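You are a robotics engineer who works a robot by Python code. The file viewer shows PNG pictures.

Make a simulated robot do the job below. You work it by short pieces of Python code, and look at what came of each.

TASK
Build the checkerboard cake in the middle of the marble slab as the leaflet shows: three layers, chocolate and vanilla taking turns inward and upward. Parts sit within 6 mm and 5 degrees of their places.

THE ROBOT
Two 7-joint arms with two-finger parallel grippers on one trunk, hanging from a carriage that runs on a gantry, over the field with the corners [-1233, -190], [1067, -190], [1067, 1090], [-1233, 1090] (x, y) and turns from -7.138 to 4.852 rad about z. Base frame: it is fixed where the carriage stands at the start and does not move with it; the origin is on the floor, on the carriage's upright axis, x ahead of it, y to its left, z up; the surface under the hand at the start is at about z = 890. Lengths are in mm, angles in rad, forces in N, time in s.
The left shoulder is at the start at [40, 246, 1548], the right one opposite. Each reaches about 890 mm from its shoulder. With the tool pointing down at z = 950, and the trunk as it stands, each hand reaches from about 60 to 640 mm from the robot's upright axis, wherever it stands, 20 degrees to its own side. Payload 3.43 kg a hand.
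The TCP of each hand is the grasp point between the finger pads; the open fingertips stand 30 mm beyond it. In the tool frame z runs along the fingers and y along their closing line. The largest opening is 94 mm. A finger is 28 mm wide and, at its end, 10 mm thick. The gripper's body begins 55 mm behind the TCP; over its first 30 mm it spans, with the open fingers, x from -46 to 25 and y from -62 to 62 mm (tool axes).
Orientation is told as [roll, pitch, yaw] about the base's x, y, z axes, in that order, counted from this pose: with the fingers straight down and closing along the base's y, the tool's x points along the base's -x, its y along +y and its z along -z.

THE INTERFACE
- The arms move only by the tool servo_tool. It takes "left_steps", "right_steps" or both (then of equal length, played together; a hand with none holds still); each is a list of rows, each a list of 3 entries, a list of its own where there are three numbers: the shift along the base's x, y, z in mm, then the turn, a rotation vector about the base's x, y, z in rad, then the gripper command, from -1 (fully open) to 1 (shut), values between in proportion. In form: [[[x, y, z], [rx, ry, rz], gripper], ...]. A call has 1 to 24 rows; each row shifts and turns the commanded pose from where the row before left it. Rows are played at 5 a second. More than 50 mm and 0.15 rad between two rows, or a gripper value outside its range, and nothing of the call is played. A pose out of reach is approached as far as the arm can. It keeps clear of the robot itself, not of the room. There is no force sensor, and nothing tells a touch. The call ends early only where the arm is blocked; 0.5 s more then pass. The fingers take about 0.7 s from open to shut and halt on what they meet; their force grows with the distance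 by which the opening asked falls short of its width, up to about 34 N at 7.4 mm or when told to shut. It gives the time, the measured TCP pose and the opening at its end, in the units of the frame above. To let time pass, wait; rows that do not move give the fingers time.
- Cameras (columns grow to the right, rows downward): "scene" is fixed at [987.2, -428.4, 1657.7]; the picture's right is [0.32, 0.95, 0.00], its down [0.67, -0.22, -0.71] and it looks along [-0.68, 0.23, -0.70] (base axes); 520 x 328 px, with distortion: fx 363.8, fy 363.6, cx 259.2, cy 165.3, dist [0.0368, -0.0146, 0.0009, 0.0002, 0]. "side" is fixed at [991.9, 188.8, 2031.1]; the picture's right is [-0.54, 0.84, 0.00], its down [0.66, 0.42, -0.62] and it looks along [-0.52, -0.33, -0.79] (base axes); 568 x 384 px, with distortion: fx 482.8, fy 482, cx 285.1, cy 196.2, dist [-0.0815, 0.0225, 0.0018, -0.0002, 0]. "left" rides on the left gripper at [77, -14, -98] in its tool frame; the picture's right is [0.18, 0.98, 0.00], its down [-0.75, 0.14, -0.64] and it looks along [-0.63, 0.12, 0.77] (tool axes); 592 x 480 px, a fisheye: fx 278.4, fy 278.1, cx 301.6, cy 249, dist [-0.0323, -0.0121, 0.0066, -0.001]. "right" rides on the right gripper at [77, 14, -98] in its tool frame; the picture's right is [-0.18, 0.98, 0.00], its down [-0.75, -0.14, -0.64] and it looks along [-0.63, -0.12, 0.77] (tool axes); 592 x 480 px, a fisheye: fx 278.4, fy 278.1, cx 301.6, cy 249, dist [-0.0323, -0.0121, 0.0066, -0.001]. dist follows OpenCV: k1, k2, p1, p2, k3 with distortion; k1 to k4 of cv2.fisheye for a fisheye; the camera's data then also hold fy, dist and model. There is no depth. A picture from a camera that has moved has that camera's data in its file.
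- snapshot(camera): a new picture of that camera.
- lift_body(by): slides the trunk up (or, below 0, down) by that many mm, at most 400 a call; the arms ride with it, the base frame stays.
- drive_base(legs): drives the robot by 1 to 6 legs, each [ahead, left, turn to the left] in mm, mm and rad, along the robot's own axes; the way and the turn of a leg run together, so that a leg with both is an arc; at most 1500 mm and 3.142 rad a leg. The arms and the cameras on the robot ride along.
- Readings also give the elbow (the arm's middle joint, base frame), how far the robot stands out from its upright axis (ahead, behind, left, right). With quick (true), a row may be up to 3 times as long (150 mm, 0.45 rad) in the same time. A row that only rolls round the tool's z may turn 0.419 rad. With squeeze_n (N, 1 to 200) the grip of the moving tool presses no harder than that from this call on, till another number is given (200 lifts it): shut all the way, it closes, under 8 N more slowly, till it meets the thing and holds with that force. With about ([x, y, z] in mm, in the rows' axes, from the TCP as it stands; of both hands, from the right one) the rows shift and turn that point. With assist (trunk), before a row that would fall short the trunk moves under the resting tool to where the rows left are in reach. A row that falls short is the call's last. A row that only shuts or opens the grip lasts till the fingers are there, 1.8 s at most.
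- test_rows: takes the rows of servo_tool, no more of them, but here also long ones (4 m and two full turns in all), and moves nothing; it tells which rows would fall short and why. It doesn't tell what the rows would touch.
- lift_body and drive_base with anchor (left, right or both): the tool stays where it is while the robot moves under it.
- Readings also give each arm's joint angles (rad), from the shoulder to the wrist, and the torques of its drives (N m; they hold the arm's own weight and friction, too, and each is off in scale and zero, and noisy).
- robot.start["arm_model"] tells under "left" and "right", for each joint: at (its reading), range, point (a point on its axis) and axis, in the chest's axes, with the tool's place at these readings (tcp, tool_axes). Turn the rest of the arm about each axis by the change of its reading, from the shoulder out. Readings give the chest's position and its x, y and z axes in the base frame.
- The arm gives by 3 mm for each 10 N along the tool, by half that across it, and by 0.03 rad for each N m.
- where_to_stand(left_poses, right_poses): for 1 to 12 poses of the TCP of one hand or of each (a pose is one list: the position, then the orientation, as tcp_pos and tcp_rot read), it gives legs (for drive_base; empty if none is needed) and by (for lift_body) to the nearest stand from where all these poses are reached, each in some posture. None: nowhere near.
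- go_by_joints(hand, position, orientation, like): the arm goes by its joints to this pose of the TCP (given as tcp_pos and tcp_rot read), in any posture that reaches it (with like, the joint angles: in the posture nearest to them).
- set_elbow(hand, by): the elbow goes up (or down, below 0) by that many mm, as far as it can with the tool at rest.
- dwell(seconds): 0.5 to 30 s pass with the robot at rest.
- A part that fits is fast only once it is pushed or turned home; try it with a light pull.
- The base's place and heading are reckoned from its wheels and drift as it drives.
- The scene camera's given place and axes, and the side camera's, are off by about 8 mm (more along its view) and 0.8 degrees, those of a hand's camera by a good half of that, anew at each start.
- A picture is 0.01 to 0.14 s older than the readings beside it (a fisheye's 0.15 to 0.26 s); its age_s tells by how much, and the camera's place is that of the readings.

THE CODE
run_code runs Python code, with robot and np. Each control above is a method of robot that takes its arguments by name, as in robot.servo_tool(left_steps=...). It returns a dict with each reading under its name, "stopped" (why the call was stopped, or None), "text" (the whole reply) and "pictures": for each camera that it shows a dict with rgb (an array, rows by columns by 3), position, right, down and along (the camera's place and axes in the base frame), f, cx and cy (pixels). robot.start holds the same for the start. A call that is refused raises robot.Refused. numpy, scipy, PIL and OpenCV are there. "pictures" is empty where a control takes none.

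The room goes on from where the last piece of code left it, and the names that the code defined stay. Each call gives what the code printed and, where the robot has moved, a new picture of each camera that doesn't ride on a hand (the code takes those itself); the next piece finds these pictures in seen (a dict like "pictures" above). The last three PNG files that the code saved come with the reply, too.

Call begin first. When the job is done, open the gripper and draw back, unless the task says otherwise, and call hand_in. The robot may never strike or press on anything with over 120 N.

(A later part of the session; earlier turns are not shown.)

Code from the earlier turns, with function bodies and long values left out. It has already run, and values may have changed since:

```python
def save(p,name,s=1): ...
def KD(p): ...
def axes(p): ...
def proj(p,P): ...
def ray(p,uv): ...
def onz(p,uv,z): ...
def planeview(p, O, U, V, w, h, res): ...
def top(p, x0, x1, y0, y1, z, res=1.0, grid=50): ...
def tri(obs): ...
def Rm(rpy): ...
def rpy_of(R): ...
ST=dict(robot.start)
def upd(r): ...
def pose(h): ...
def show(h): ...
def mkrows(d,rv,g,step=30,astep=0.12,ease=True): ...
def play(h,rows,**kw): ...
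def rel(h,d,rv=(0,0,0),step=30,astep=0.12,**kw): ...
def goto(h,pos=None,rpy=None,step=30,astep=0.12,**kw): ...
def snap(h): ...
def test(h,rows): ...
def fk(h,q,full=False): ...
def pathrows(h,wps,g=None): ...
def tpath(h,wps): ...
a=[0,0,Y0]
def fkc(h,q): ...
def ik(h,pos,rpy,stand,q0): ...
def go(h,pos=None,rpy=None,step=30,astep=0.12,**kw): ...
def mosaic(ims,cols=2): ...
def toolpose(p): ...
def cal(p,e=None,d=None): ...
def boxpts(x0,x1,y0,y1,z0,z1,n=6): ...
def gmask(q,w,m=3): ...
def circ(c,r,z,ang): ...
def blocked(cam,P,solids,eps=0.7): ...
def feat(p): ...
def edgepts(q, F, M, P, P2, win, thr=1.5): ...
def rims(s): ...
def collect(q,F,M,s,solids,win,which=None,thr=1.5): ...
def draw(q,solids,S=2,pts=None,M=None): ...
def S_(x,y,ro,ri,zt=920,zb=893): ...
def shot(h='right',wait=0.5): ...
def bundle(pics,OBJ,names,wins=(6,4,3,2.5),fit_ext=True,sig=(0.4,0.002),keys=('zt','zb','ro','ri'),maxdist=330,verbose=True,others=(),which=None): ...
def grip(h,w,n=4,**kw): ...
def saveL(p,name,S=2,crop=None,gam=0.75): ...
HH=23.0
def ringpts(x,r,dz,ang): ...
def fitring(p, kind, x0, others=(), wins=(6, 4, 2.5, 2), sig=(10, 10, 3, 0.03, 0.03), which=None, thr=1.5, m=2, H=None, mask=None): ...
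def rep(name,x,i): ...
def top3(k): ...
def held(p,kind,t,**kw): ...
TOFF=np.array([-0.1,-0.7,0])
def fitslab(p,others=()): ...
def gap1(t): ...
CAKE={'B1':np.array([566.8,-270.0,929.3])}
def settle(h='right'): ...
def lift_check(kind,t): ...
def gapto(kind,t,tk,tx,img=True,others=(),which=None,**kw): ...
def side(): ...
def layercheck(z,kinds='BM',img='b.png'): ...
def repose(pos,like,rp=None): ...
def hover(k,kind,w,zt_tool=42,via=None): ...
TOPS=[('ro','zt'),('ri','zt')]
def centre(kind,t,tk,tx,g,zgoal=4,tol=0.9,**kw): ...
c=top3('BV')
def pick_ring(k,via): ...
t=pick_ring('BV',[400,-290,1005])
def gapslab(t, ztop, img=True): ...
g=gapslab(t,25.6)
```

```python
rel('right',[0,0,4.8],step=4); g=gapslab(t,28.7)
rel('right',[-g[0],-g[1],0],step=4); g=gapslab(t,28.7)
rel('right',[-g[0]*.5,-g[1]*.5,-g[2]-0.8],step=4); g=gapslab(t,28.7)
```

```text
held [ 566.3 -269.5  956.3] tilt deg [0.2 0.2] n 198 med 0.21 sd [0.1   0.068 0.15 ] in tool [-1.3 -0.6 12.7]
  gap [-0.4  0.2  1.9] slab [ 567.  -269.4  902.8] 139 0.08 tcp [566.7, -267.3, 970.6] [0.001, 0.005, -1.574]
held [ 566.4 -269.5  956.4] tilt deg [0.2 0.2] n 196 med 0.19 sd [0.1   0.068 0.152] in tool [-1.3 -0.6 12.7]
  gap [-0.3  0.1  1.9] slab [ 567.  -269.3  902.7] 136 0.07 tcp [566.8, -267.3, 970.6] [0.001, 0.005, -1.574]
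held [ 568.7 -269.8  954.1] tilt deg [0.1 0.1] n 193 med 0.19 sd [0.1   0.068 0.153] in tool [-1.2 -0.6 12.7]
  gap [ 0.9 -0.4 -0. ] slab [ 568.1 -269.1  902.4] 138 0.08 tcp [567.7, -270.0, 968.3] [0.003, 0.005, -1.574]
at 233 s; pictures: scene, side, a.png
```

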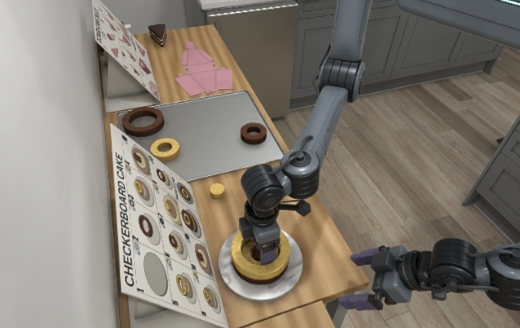

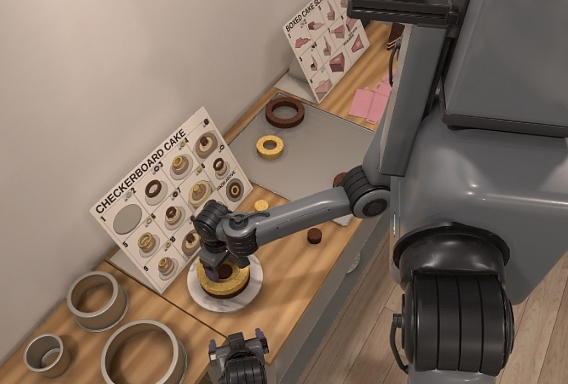

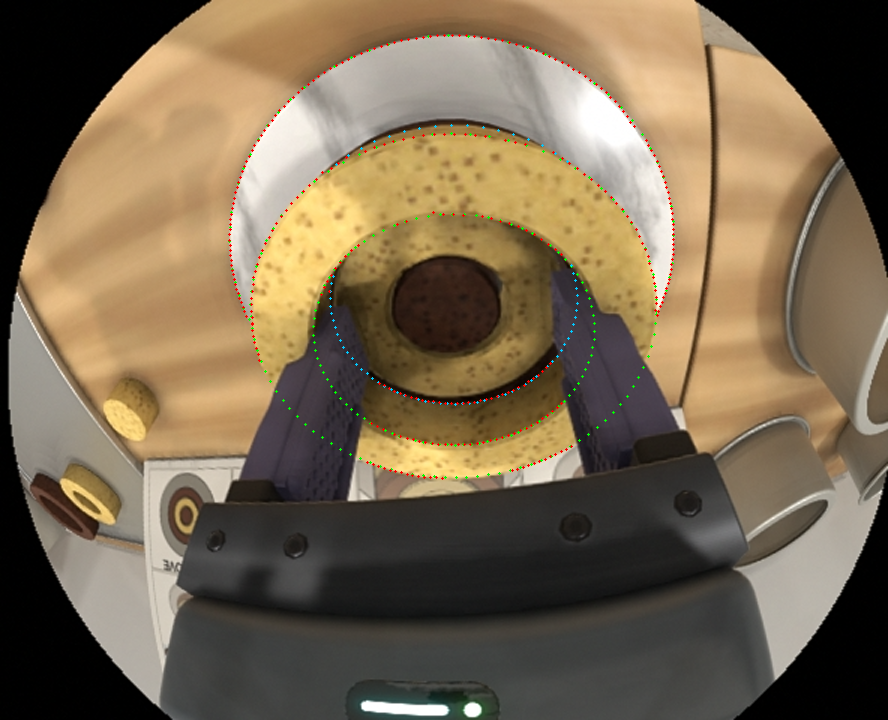

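```python
print(grip('right',52,4)); rel('right',[0,0,45],step=10); go('right',[567,-290,1030],a)
CAKE['B2']=np.array([567.5,-269.8,955.3])
o=layercheck(955.3,'B')
c=top3('MC')
print(tpath('right',[[400,-260,1020]+a,[c[0],c[1],1000]+a,[c[0],c[1],928]+a,[c[0],c[1],1010]+a,[400,-260,1030]+a,[567,-270,1030]+a,[567,-270,962]+a]))
```

```text
51.9
B [ 567.1 -270.7  954.7] tilt deg [0.2 0.2] n 236 med 0.13 sd [0.129 0.094 0.198] in tool [20.7 -0.5 74.3]
{'B': [0.5, -0.8, 51.9]}
right hand would fall short: row 3, 4 (row 3: the arm would meet the robot's body; short by 70.0 mm and 0.0 rad; another posture of the arm reaches the last pose; with assist the robot looks for a place from which the rows are in reach)
at 238 s; pictures: scene, side, b.png
```

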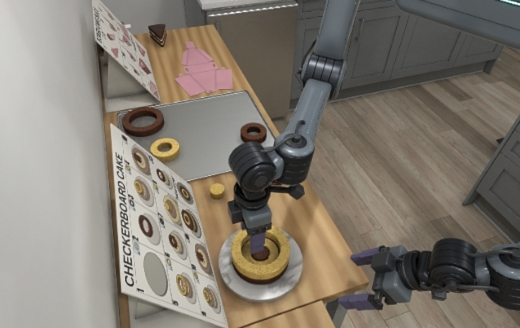

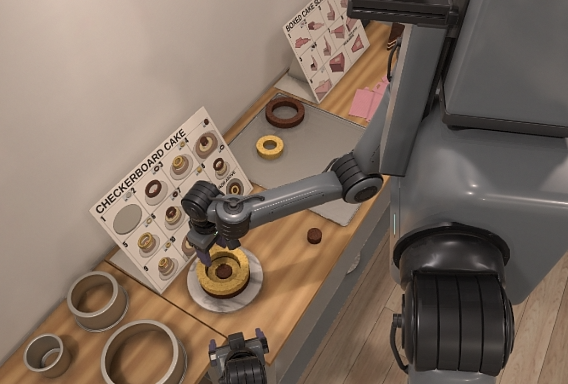

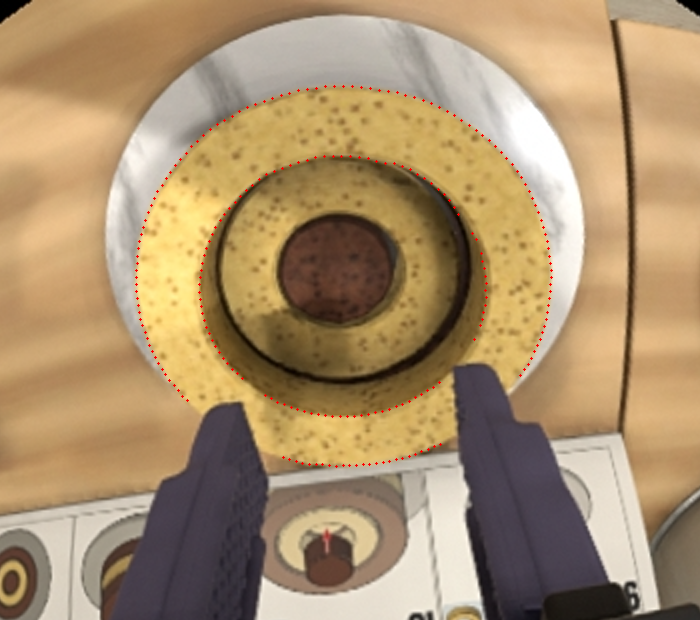

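```python
end=[[c[0],c[1],965]+a,[c[0],c[1],928]+a,[c[0],c[1],990]+a,[400,-200,1020]+a,[567,-270,1030]+a,[567,-270,962]+a]
for pre in ([[400,-200,1020]+a,[330,-110,980]+a],[[400,-260,1020]+a,[400,-200,980]+a,[300,-80,975]+a],[[450,-200,1020]+a,[420,-100,975]+a],[[400,-260,1020]+a,[100,-260,1000]+a,[0,-200,975]+a],[[400,-260,1020]+a,[300,-260,975]+a]):
    print(pre[-1],tpath('right',pre+end))
print(robot.where_to_stand(right_poses=[[c[0],c[1],928]+a,[c[0],c[1],1000]+a])['text'])
```

```text
[330, -110, 980, 0, 0, -1.5707963267948966] every row is in reach
[300, -80, 975, 0, 0, -1.5707963267948966] every row is in reach
[420, -100, 975, 0, 0, -1.5707963267948966] every row is in reach
[0, -200, 975, 0, 0, -1.5707963267948966] right hand would fall short: row 6, 7, 8, 9 (row 6: the arm would meet the robot's body; short by 10.0 mm and 0.0 rad; another posture of the arm reaches the last pose; with assist the robot looks for a place from which the rows are in reach)
[300, -260, 975, 0, 0, -1.5707963267948966] every row is in reach
legs: []
by: 0.0
at 238 s; pictures: scene, side
```

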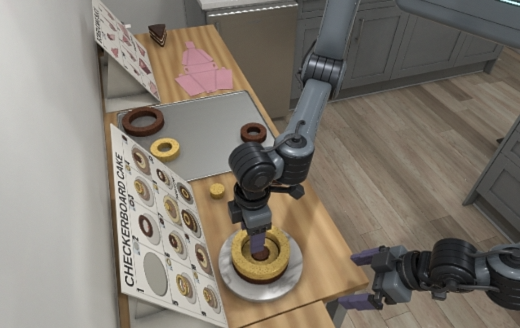

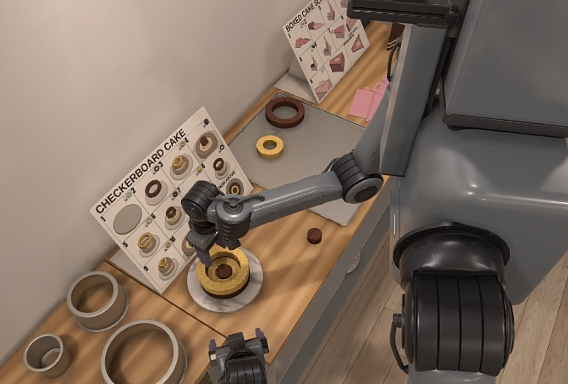

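```python
def hover(k,kind,w,zt_tool=42,via=None,zh=1000):
    c=top3(k)
    if abs(ST['right_gripper_width']-w)>3: grip('right',w)
    for v in (via or []): go('right',v,a,step=25)
    go('right',[c[0],c[1],zh],a,step=25); settle(); go('right',[c[0]+0.7,c[1]-0.7,c[2]+zt_tool],a,step=14)
    for it in range(3):
        p=shot(); x,i=fitring(p,kind,c,sig=(10,10,1.5,0.004,0.004)); rep(k,x,i)
        assert i['med']<0.4
        q=i['q']; d=x[:3]-(q['o']+q['R']@TOFF)
        if np.hypot(*d[:2])<1.2: break
        rel('right',[d[0],d[1],0])
    show('right'); save(draw(i['q'],[i['s']],1.5,i['uv']),'a.png')
    assert 'every row' in tpath('right',[[c[0],c[1],c[2]+9]+a])
    return d
def pick_ring(k,via,zh=1000):
    kind=k[0]; w0,w1,w2={'B':(52,62,69.5),'M':(2,12,19)}[kind]
    d=hover(k,kind,w0,via=via,zh=zh)
    rel('right',[d[0],d[1],d[2]+12.3],step=9); p=shot(); x,i=fitring(p,kind,top3(k)); rep(k,x,i)
    t=i['q']['R'].T@(x[:3]-i['q']['o']); assert np.hypot(*t[:2])<3 and 9.5<t[2]<14.5
    print(grip('right',w1),grip('right',w2,5))
    p=shot(); x,i=fitring(p,kind,top3(k)); rep(k,x,i); t=i['q']['R'].T@(x[:3]-i['q']['o'])
    t=lift_check(kind,t); show('right')
    return t
t=pick_ring('MC',[[400,-200,1020],[330,-110,980]],zh=978); save(snap('right'),'b.png',1.5)
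print(tpath('right',[[c[0],c[1],990]+a,[400,-200,1020]+a,[567,-270,1025]+a,[567,-270,962]+a]))
```

```text
MC [ 123.  -135.7  917.6] tilt deg [-0.1  0. ] n 121 med 0.22 sd [0.093 0.118 0.289] in tool [ 1.5 -0.  42. ]
MC [ 124.1 -136.7  918.2] tilt deg [-0.1  0. ] n 117 med 0.21 sd [0.096 0.121 0.305] in tool [-0.6 -0.7 42. ]
right [124.0, -137.1, 960.3] [0.003, 0.003, -1.574] w 2.0 q [-0.764, 0.492, 0.436, 1.812, -1.086, -0.82, 1.349] elb [52.1, 137.5, 1318.4] t 250.9
MC [ 125.1 -136.1  919.4] tilt deg [-0.3 -0. ] n 88 med 0.19 sd [0.117 0.105 0.239] in tool [ 0.7 -0.4 12.2]
12.2 16.5
MC [ 124.7 -136.1  919.3] tilt deg [-0.3  0. ] n 96 med 0.23 sd [0.118 0.108 0.238] in tool [ 0.6 -0.7 12.3]
held [ 123.2 -135.4  932.8] tilt deg [-0.  -0.1] n 94 med 0.18 sd [0.121 0.109 0.236] in tool [ 0.6 -0.7 12.2]
right [124.7, -136.8, 946.7] [0.003, 0.001, -1.574] w 16.5 q [-0.749, 0.487, 0.407, 1.763, -1.026, -0.815, 1.293] elb [54.4, 134.7, 1314.3] t 257.8
every row is in reach
at 258 s; pictures: scene, side, a.png, b.png
```

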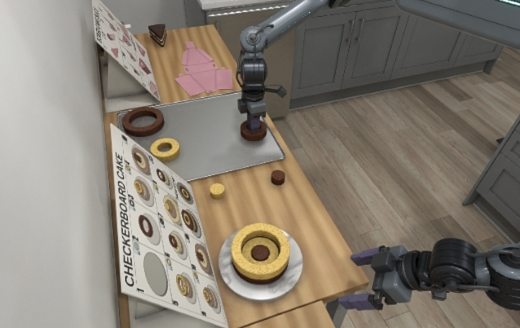

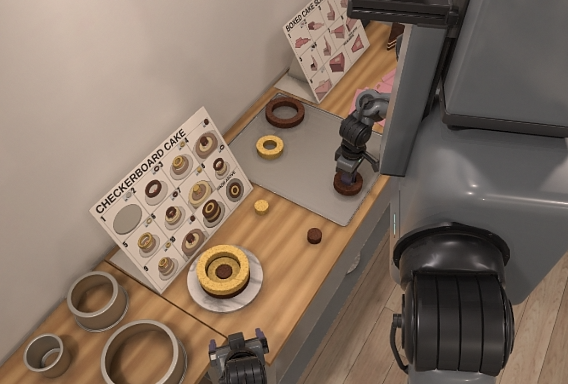

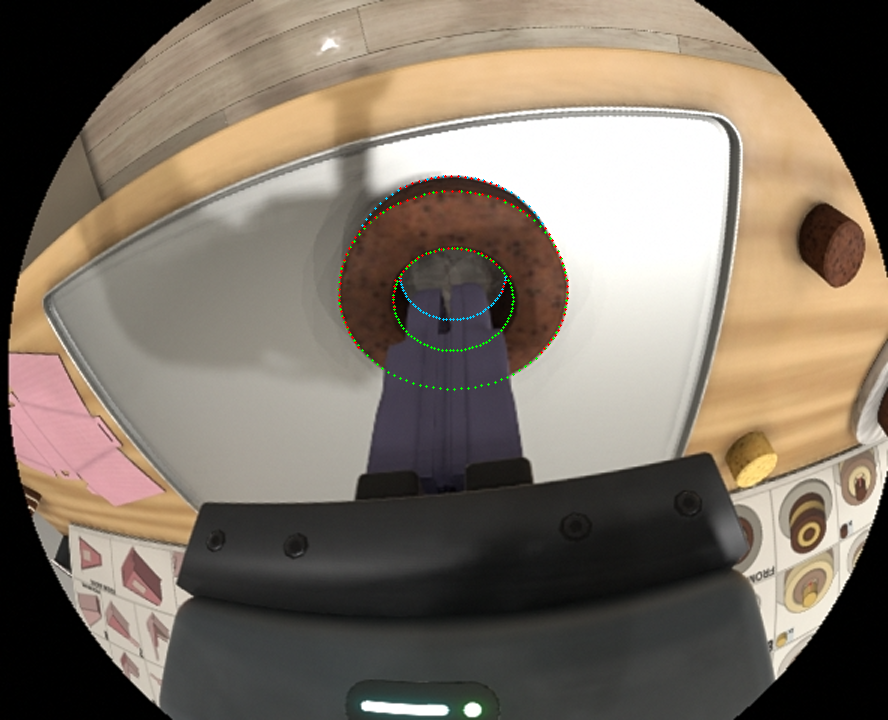

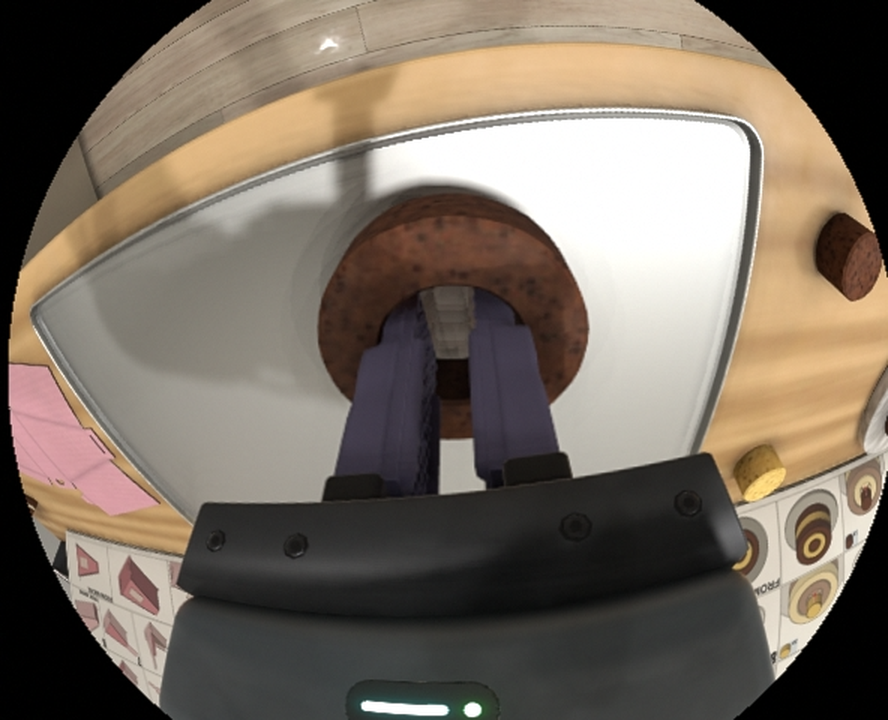

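```python
go('right',[c[0],c[1],990],a,step=15); go('right',[400,-200,1020],a,step=25); go('right',[568,-270,1025],a,step=25); settle(); go('right',[568,-270,1003],a,step=10)
g=gapto('M',t,'B',CAKE['B2'],which=TOPS)
g=centre('M',t,'B',CAKE['B2'],g,zgoal=6,which=TOPS); side(); show('right')
print(tpath('right',[[567,-270,962]+a]))
```

```text
held [ 567.7 -267.8  989.6] tilt deg [-0.4  0.2] n 87 med 0.26 sd [0.124 0.112 0.247] in tool [ 0.5 -0.7 12.3]
target [ 567.8 -269.9  955.6] tilt deg [-0.1  0.1] n 141 med 0.41 sd [0.105 0.11  0.224] in tool [-1.6 -0.5 46.3]
  gap [-0.1  2.1 10.9] tcp [568.1, -269.1, 1000.7] [-0.005, 0.0, -1.568]
held [ 566.8 -270.5  984. ] tilt deg [-0.5  0.2] n 88 med 0.26 sd [0.119 0.11  0.253] in tool [ 0.5 -0.7 12.3]
target [ 566.2 -270.7  955.9] tilt deg [-0.  0.] n 139 med 0.27 sd [0.1   0.088 0.192] in tool [ 0.4 -1.2 40.4]
  gap [0.6 0.2 5.1] tcp [568.3, -270.9, 996.8] [-0.005, 0.0, -1.568]
right [568.3, -270.9, 996.8] [-0.005, 0.0, -1.568] w 16.7 q [0.827, 0.365, -1.323, 1.292, -1.293, -0.635, 2.726] elb [289.7, -223.9, 1331.4] t 267.6
every row is in reach
at 268 s; pictures: scene, side, a.png, l.png
```

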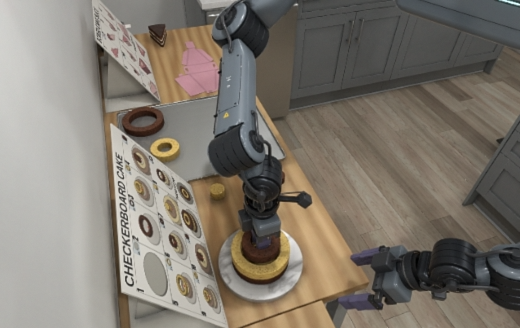

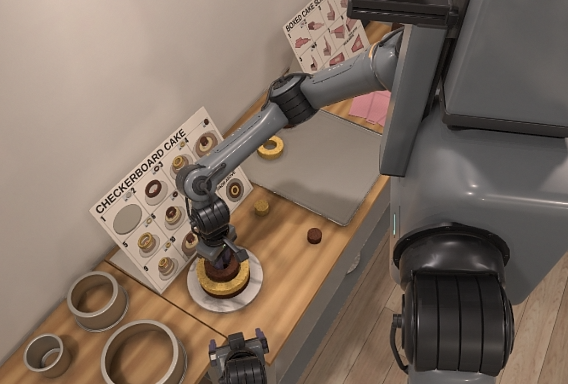

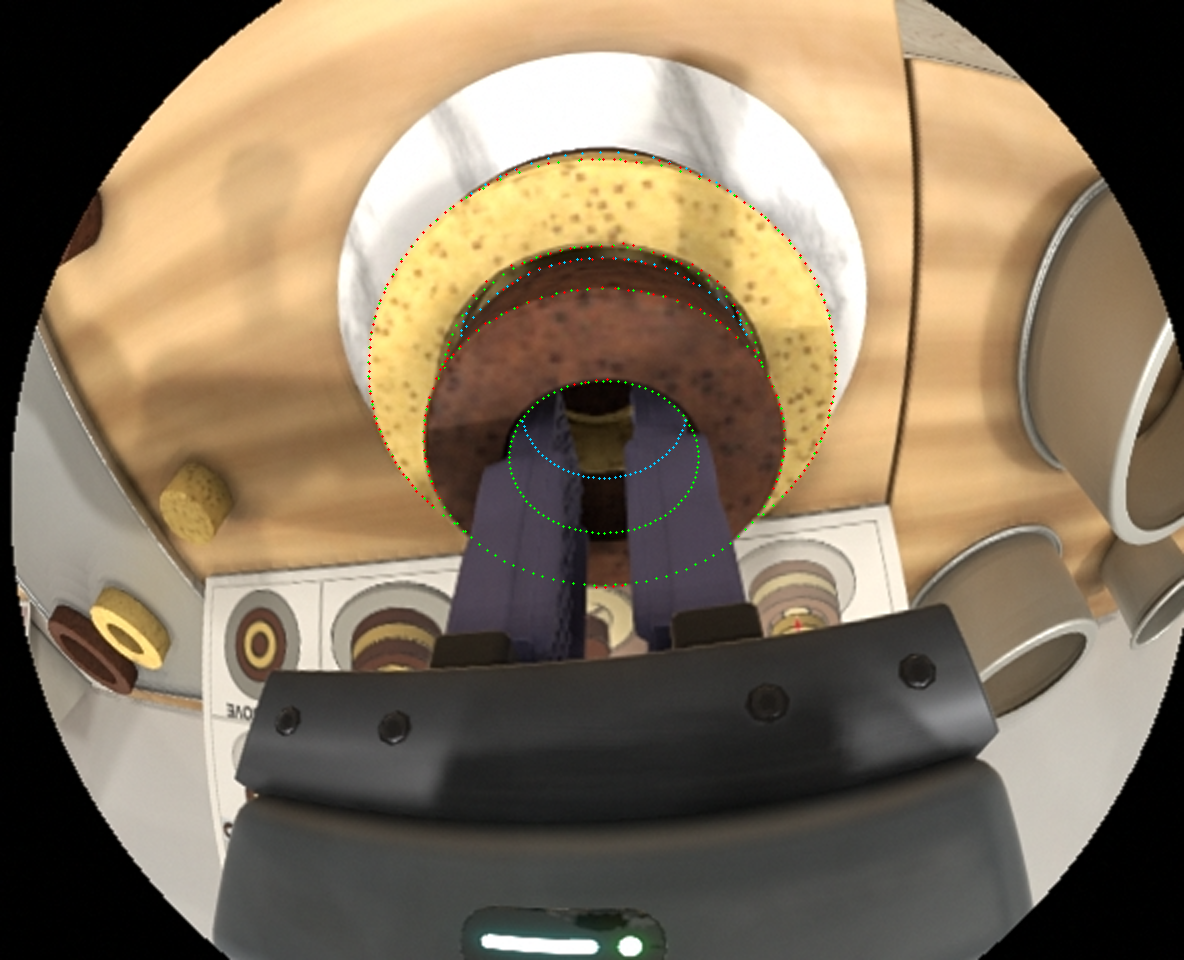

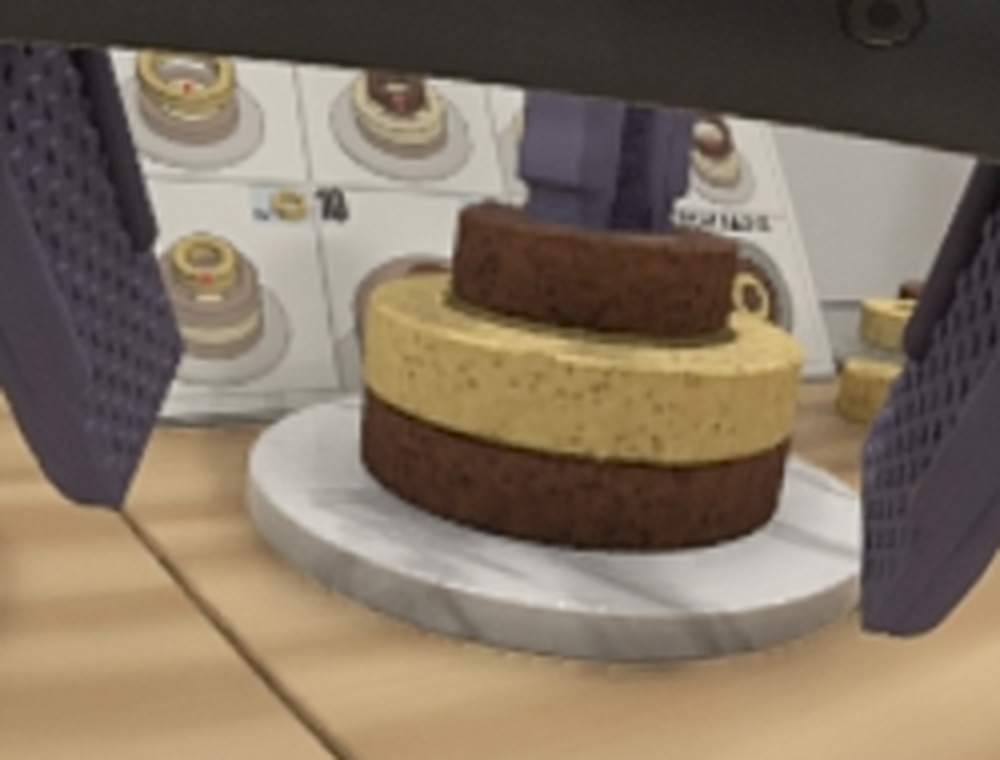

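```python
def insert_mid(t,tx,g):
    rel('right',[-g[0]*.7,-g[1]*.7,-g[2]-5],step=4); g=gapto('M',t,'B',tx,which=TOPS); assert g[2]<-2 and np.hypot(*g[:2])<2.2
    rel('right',[-g[0]*.6,-g[1]*.6,-g[2]-19],step=4); g=gapto('M',t,'B',tx,which=TOPS); assert g[2]<-16
    rel('right',[-g[0]*.6,-g[1]*.6,-(g[2]+HH)-0.5],step=4); g=gapto('M',t,'B',tx,which=TOPS); side()
    return g
g=insert_mid(t,CAKE['B2'],g)
```

```text
held [ 566.7 -268.7  974.3] tilt deg [-0.1 -0. ] n 89 med 0.28 sd [0.116 0.116 0.252] in tool [ 0.6 -0.7 12.3]
target [ 565.7 -269.3  956.2] tilt deg [-0.  0.] n 136 med 0.22 sd [0.098 0.078 0.166] in tool [ 0.  -1.7 30.4]
  gap [ 1.   0.5 -4.9] tcp [569.1, -270.6, 988.3] [-0.005, 0.0, -1.568]
held [ 565.2 -270.9  959.1] tilt deg [-0.2  0.4] n 78 med 0.3 sd [0.113 0.144 0.291] in tool [ 0.7 -0.7 12. ]
target [ 566.4 -270.3  954.6] tilt deg [-0.  0.] n 169 med 0.2 sd [0.076 0.063 0.133] in tool [ 1.2  0.5 16.4]
  gap [ -1.2  -0.6 -18.5] tcp [565.6, -272.0, 972.2] [-0.005, 0.0, -1.568]
held [ 568.1 -270.7  955.8] tilt deg [-0.1 -0.8] n 80 med 0.35 sd [0.132 0.143 0.314] in tool [ 0.8 -0.4 10.8]
target [ 567.3 -270.3  954.5] tilt deg [-0. -0.] n 186 med 0.25 sd [0.072 0.061 0.121] in tool [ 1.2 -1.1 12.1]
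  gap [  0.7  -0.4 -21.7] tcp [568.8, -272.1, 968.9] [-0.003, -0.002, -1.568]
at 272 s; pictures: scene, side, a.png, l.png
```

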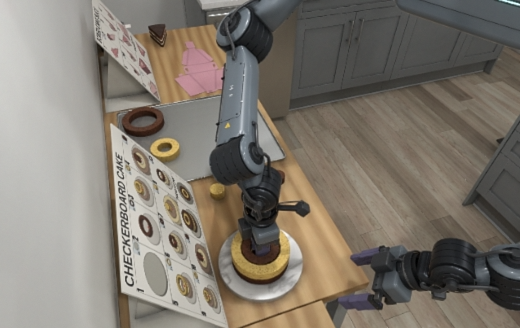

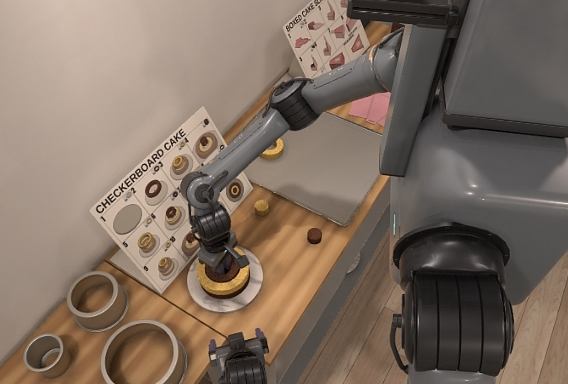

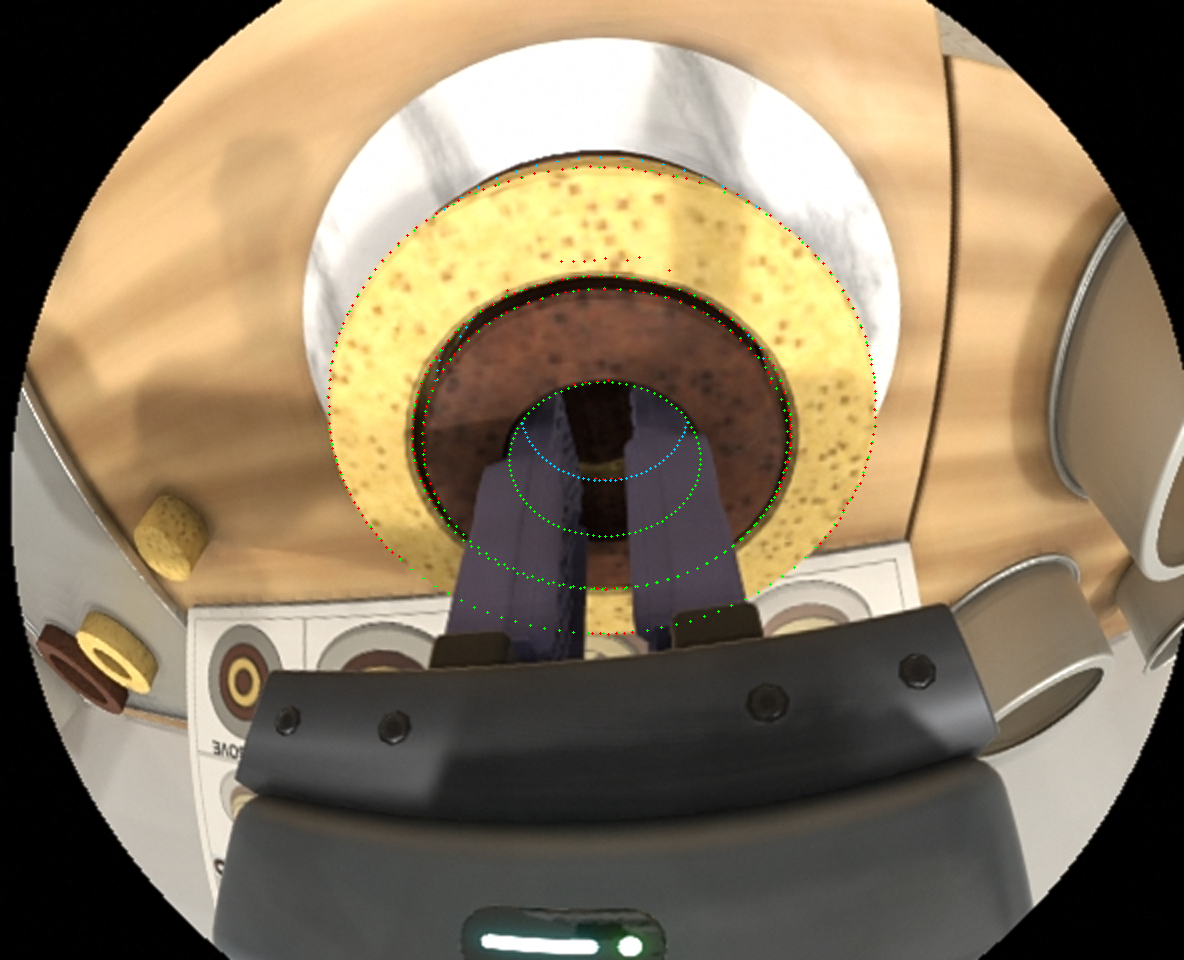

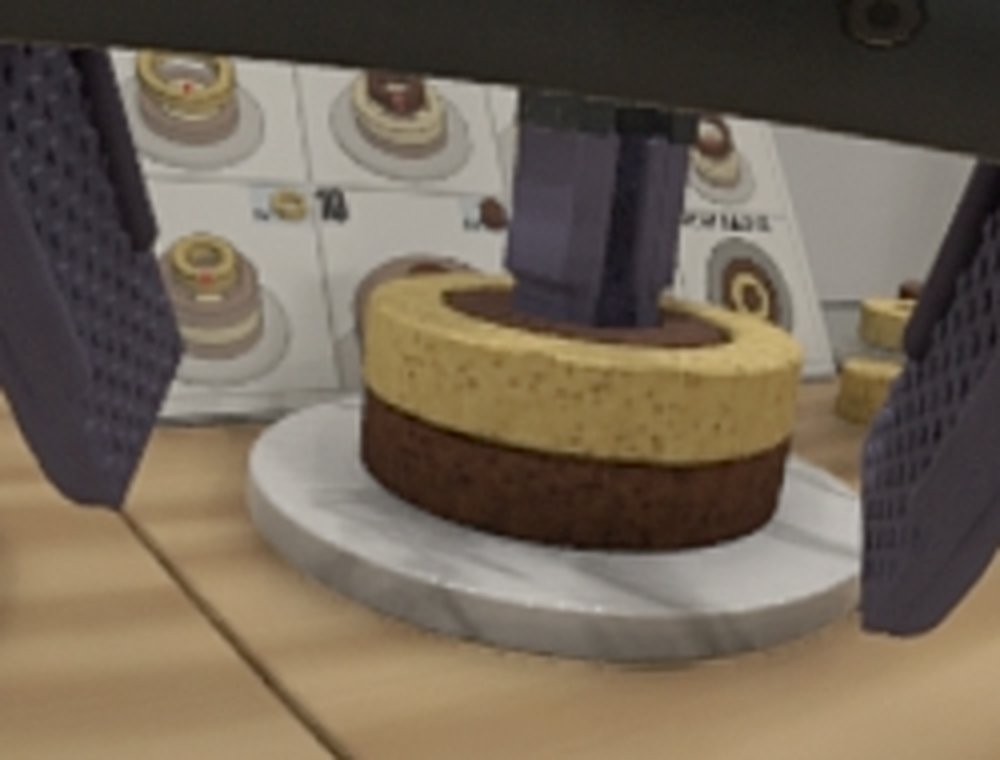

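```python
print(grip('right',2,4)); rel('right',[0,0,45],step=10); go('right',[567,-297,1030],a)
o=layercheck(955.3,'BM')
def leafdist():
    P=fk('right',ST['right_joint angles'],True)[2]; n=np.array([0,262,146.]); n/=np.linalg.norm(n)
    return [(P[k].round().tolist(),round(float((P[k]-[0,-377,893])@n))) for k in(3,4,5)]
grip('right',53); go('right',[420,-270,1020],a); print(leafdist()); go('right',[328,-270,990],a); print(leafdist()); show('right')
c=top3('CV'); print(tpath('right',[[c[0],c[1],985]+a,[c[0],c[1],930]+a,[c[0],c[1],1000]+a,[400,-280,1030]+a,[567,-270,1035]+a,[567,-270,985]+a]))
```

```text
3.3
B [ 567.9 -270.3  955.4] tilt deg [ 0.3 -0. ] n 226 med 0.13 sd [0.12  0.102 0.188] in tool [24.8  1.5 74.8]
M [ 568.1 -268.2  962.4] tilt deg [ 0.2 -0.8] n 124 med 0.23 sd [0.146 0.159 0.371] in tool [26.9  1.7 67.8]
{'B': [0.4, -0.7, 51.8], 'M': [0.6, 1.4, 58.8]}
[([147.0, -214.0, 1363.0], 371), ([400.0, -311.0, 1277.0], 245), ([419.0, -272.0, 1212.0], 247)]
[([82.0, -183.0, 1382.0], 407), ([304.0, -298.0, 1247.0], 241), ([329.0, -267.0, 1180.0], 236)]
right [329.4, -267.5, 989.9] [0.0, -0.005, -1.563] w 53.0 q [0.602, 1.005, -1.274, 1.731, -1.052, -0.543, 2.473] elb [81.9, -183.7, 1382.2] t 282.1
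every row is in reach
at 282 s; pictures: scene, side, b.png
```

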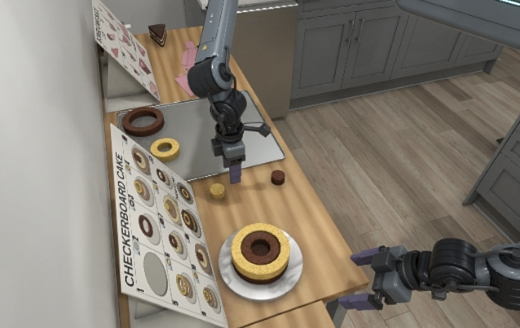

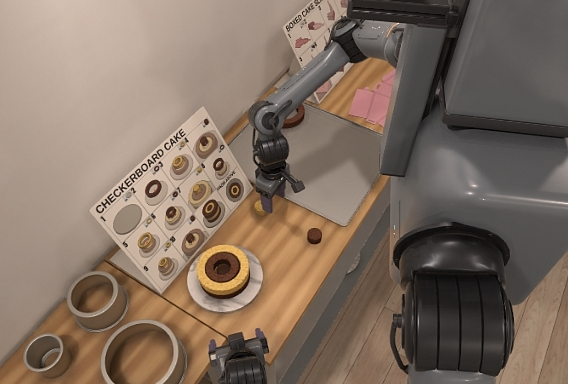

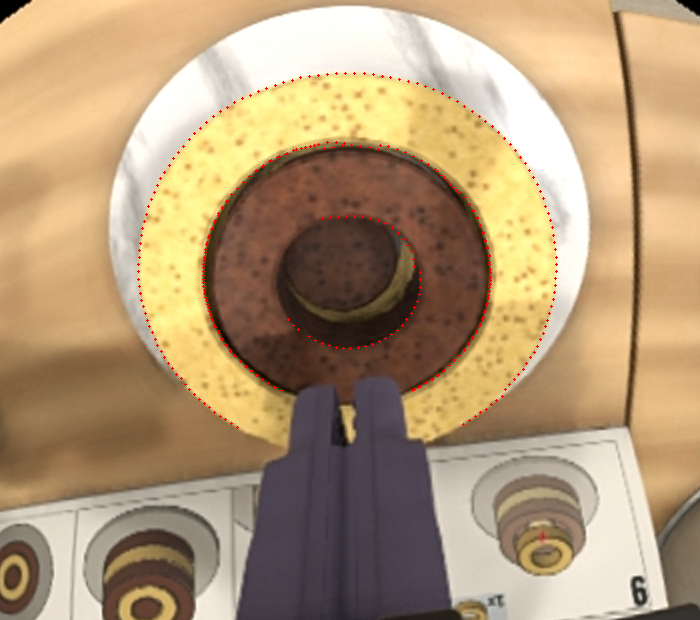

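```python
def pick_core(k,via=None,zh=985):
    d=hover(k,'C',53,via=via,zh=zh)
    rel('right',[d[0],d[1],d[2]+21.5],step=7); p=shot(); x,i=fitring(p,'C',top3(k),m=0.5,sig=(10,10,1.5,0.004,0.004)); rep(k,x,i)
    q=i['q']; d=x[:3]-(q['o']+q['R']@TOFF); assert np.hypot(*d[:2])<3.5
    if np.hypot(*d[:2])>1.2 or abs(d[2]+21.5)>1: rel('right',[d[0]*.8,d[1]*.8,d[2]+21.5])
    print(grip('right',44,3),grip('right',0,6,squeeze_n=7))
    p=shot(); x,i=fitring(p,'C',top3(k),m=0.5,sig=(10,10,1.5,0.02,0.02)); rep(k,x,i)
    t=i['q']['R'].T@(x[:3]-i['q']['o'])
    rel('right',[0,0,15],step=6); p=shot(); x,i=held(p,'C',t,m=0.5); rep('held',x,i)
    t2=i['q']['R'].T@(x[:3]-i['q']['o']); save(draw(i['q'],[i['s']],1.5,i['uv']),'b.png'); assert np.linalg.norm(t2-t)<1.5
    return t2
t=pick_core('CV'); show('right')
```

```text
CV [ 325.8 -312.7  914.7] tilt deg [-0.1  0. ] n 75 med 0.28 sd [0.141 0.274 0.54 ] in tool [ 2.4 -1.5 41. ]
CV [ 326.6 -310.9  914.1] tilt deg [-0.  0.] n 75 med 0.21 sd [0.129 0.268 0.514] in tool [ 0.  -0.2 40.8]
right [326.4, -312.0, 955.9] [-0.001, 0.0, -1.574] w 53.0 q [0.641, 0.916, -1.297, 1.489, -0.99, -0.468, 2.334] elb [108.8, -195.0, 1367.4] t 286.1
CV [ 326.2 -312.5  913.9] tilt deg [-0. -0.] n 76 med 0.32 sd [0.127 0.273 0.447] in tool [-0.6 -0.1 21.1]
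44.0 39.8
CV [ 325.4 -312.3  913.8] tilt deg [-0.2 -0.1] n 57 med 0.25 sd [0.189 0.306 0.544] in tool [-0.5 -0.7 21.1]
held [ 326.4 -310.1  930.1] tilt deg [-0.1 -0.2] n 57 med 0.23 sd [0.202 0.308 0.542] in tool [-0.3 -0.7 21. ]
right [326.7, -311.4, 950.9] [-0.001, 0.0, -1.574] w 39.8 q [0.63, 0.906, -1.292, 1.471, -0.979, -0.469, 2.32] elb [108.9, -192.2, 1365.4] t 293.2
at 293 s; pictures: scene, side, a.png, b.png
```

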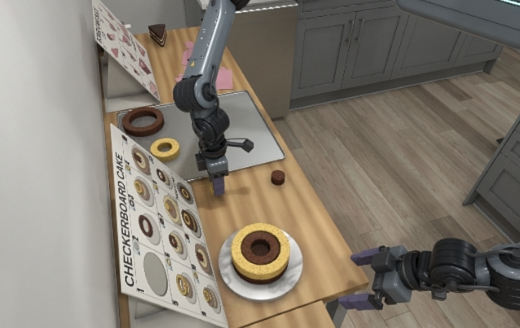

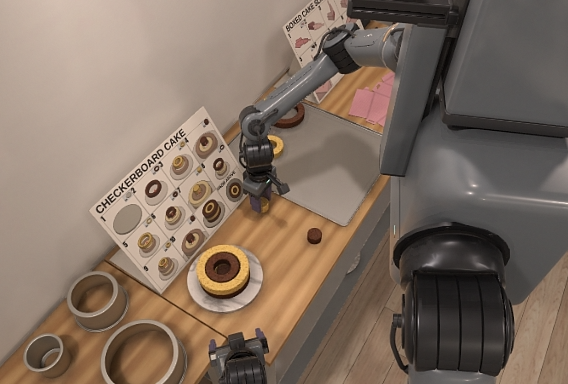

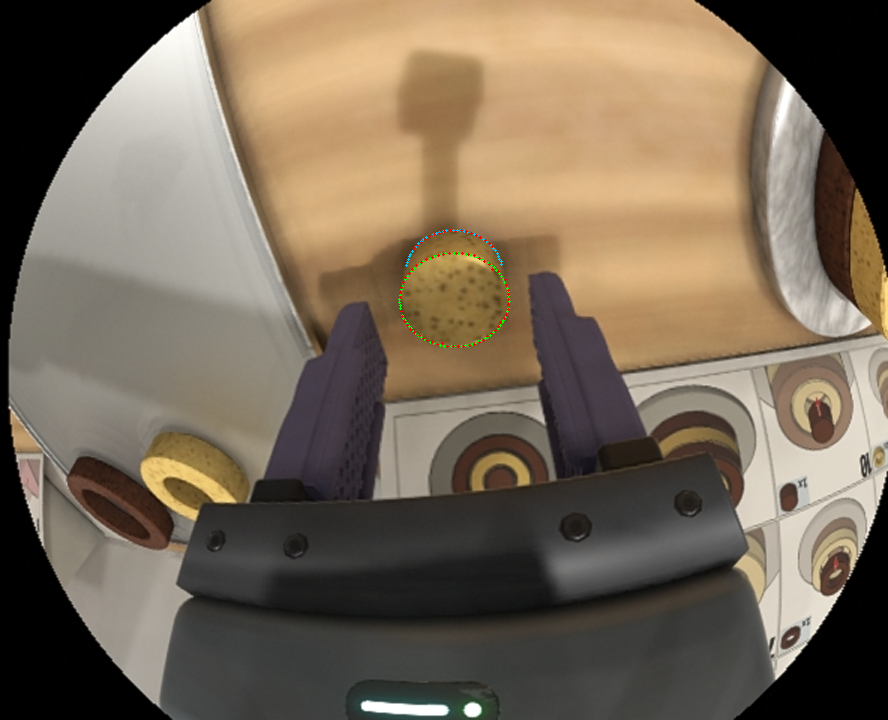

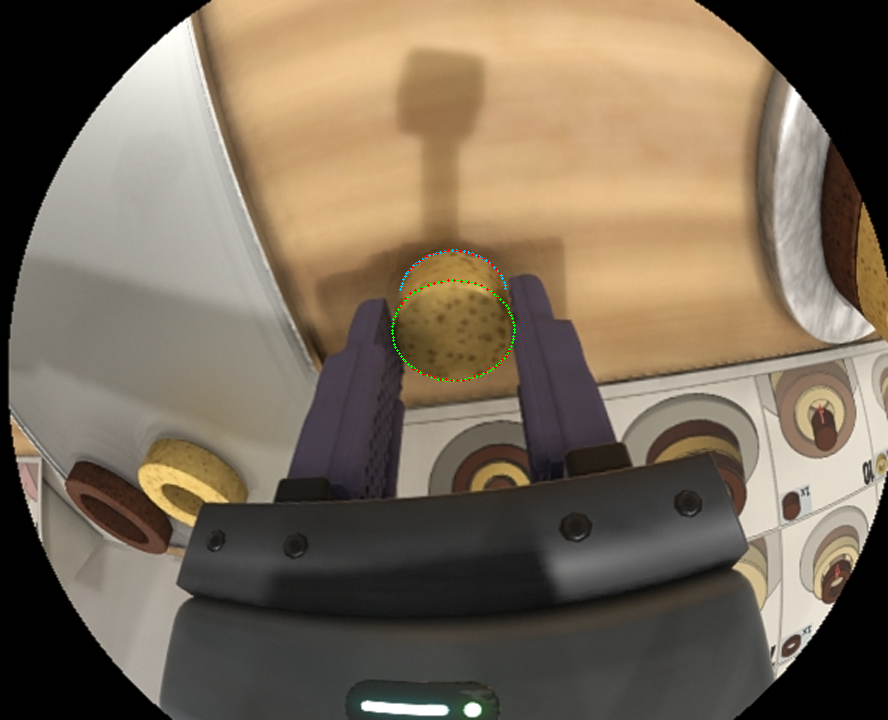

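```python
def gapcore(t,tx,off=(0,0),hole=False):
    p=shot(); x,i=held(p,'C',t,sig=(0.5,0.5,0.4,0.01,0.01),wins=(3,2),which=[('ro','zt')],m=0.5)
    y,j=fitring(p,'B',tx,others=[i['s']],sig=(5,5,2,0.003,0.003),wins=(5,3,2),which=[('ro','zt')])
    tg=y[:3]+[off[0],off[1],0]; g=x[:3]-tg-[0,0,HH]; pts=[i['uv'],j['uv']]
    rep('held',x,i); rep('B',y,j)
    if hole:
        z,k=fitring(p,'M',tg,others=[i['s']],sig=(2,2,0.05,0.001,0.001),wins=(3,2),which=[('ri','zt')],thr=0.8); print('  hole-B',(z[:3]-y[:3]).round(1),k['n'],k['med'],k['sd']); pts.append(k['uv'])
    print('  gap',g.round(1),'tcp',ST['right_tcp_pos'],ST['right_tcp_rot'])
    im=draw(i['q'],[],3,np.vstack(pts)); im=(255*(im/255.)**0.7).astype(np.uint8); save(im[150:1000,450:1400],'a.png')
    return g
go('right',[330,-295,1020],a,step=15); go('right',[420,-275,1035],a,step=25); go('right',[568,-270,1035],a,step=25); settle(); go('right',[568.5,-270,1012],a,step=10)
g=gapcore(t,CAKE['B2'],off=(0.5,-0.3),hole=True); side()
print(tpath('right',[[567,-270,982]+a]))
```

```text
held [ 569.9 -268.   991.6] tilt deg [0.2 0. ] n 34 med 0.22 sd [0.205 0.236 0.33 ] in tool [-0.4 -0.8 21.1]
B [ 567.9 -268.7  955.2] tilt deg [-0.1  0. ] n 118 med 0.17 sd [0.108 0.11  0.212] in tool [-1.  -2.8 57.5]
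  hole-B [ 0.4 -0.8  0. ] 25 0.42 [0.269 0.203 0.05  0.001 0.001]
  gap [ 1.5  0.9 13.4] tcp [569.6, -269.0, 1012.1] [0.0, 0.002, -1.568]
every row is in reach
at 300 s; pictures: scene, side, a.png, l.png
```

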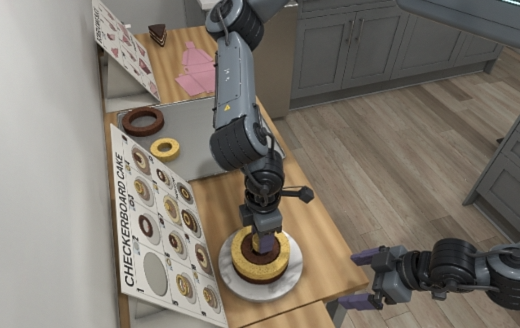

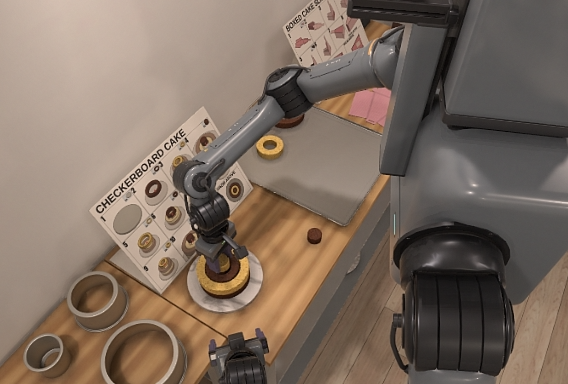

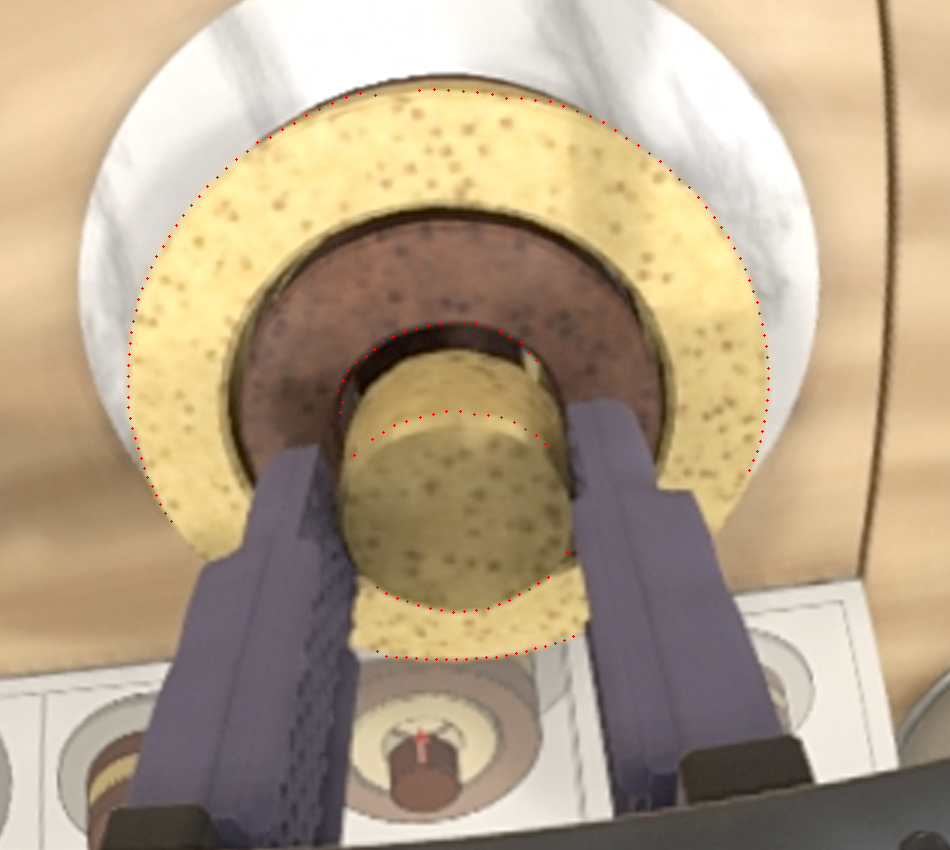

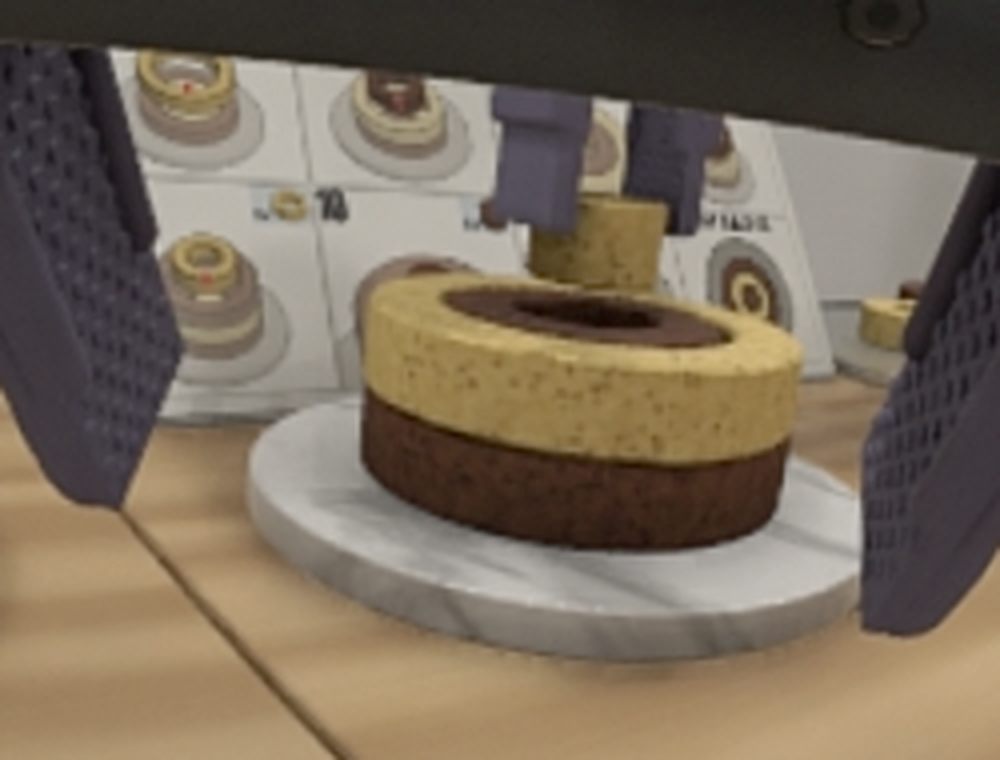

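```python
def insert_core(t,tx,g,off):
    for it in range(4):
        if np.hypot(*g[:2])<0.9 and abs(g[2]-5.5)<2: break
        f=1.0 if it==0 else 0.7
        rel('right',[-g[0]*f,-g[1]*f,(5.5-g[2]) if abs(g[2]-5.5)>1 else 0],step=5); g=gapcore(t,tx,off)
    assert np.hypot(*g[:2])<1.3
    rel('right',[-g[0]*.6,-g[1]*.6,-g[2]-5],step=4); g=gapcore(t,tx,off); assert g[2]<-2
    zf=32.2-t[2]-HH
    rel('right',[-g[0]*.5,-g[1]*.5,zf-g[2]],step=4); g=gapcore(t,tx,off); side(); return g
g=insert_core(t,CAKE['B2'],g,(0.5,-0.5))
```

```text
held [ 568.6 -269.2  983.2] tilt deg [-0.2  0. ] n 37 med 0.25 sd [0.197 0.233 0.333] in tool [-0.4 -0.8 21. ]
B [ 568.1 -270.2  954.7] tilt deg [-0.   0.1] n 118 med 0.21 sd [0.107 0.103 0.201] in tool [-1.4 -1.3 49.5]
  gap [0.1 1.5 5.5] tcp [567.0, -269.5, 1005.1] [0.0, 0.002, -1.568]
held [ 567.3 -270.4  983.7] tilt deg [-0.1  0. ] n 29 med 0.21 sd [0.2   0.236 0.338] in tool [-0.4 -0.8 21. ]
B [ 567.2 -270.4  955.2] tilt deg [-0.1  0. ] n 116 med 0.23 sd [0.107 0.107 0.201] in tool [-0.4 -0.9 49.5]
  gap [-0.4  0.5  5.5] tcp [568.3, -270.3, 1005.3] [0.0, 0.002, -1.568]
held [ 567.2 -270.9  974.3] tilt deg [-0.2  0.1] n 39 med 0.19 sd [0.185 0.231 0.326] in tool [-0.4 -0.8 20.9]
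B [ 567.4 -269.9  956.1] tilt deg [-0.1  0.1] n 114 med 0.22 sd [0.106 0.102 0.184] in tool [ 0.6 -0.6 39.1]
  gap [-0.6 -0.5 -4.8] tcp [567.3, -270.6, 994.3] [0.0, 0.002, -1.568]
held [ 567.2 -270.7  967. ] tilt deg [-0.2  0.1] n 39 med 0.22 sd [0.185 0.23  0.326] in tool [-0.4 -0.8 20.9]
B [ 567.3 -270.4  955.7] tilt deg [-0.1  0. ] n 119 med 0.22 sd [0.105 0.092 0.174] in tool [-0.2 -0.7 32.3]
  gap [ -0.6   0.3 -11.6] tcp [567.8, -271.8, 988.4] [0.0, 0.002, -1.568]
at 305 s; pictures: scene, side, a.png, l.png
```

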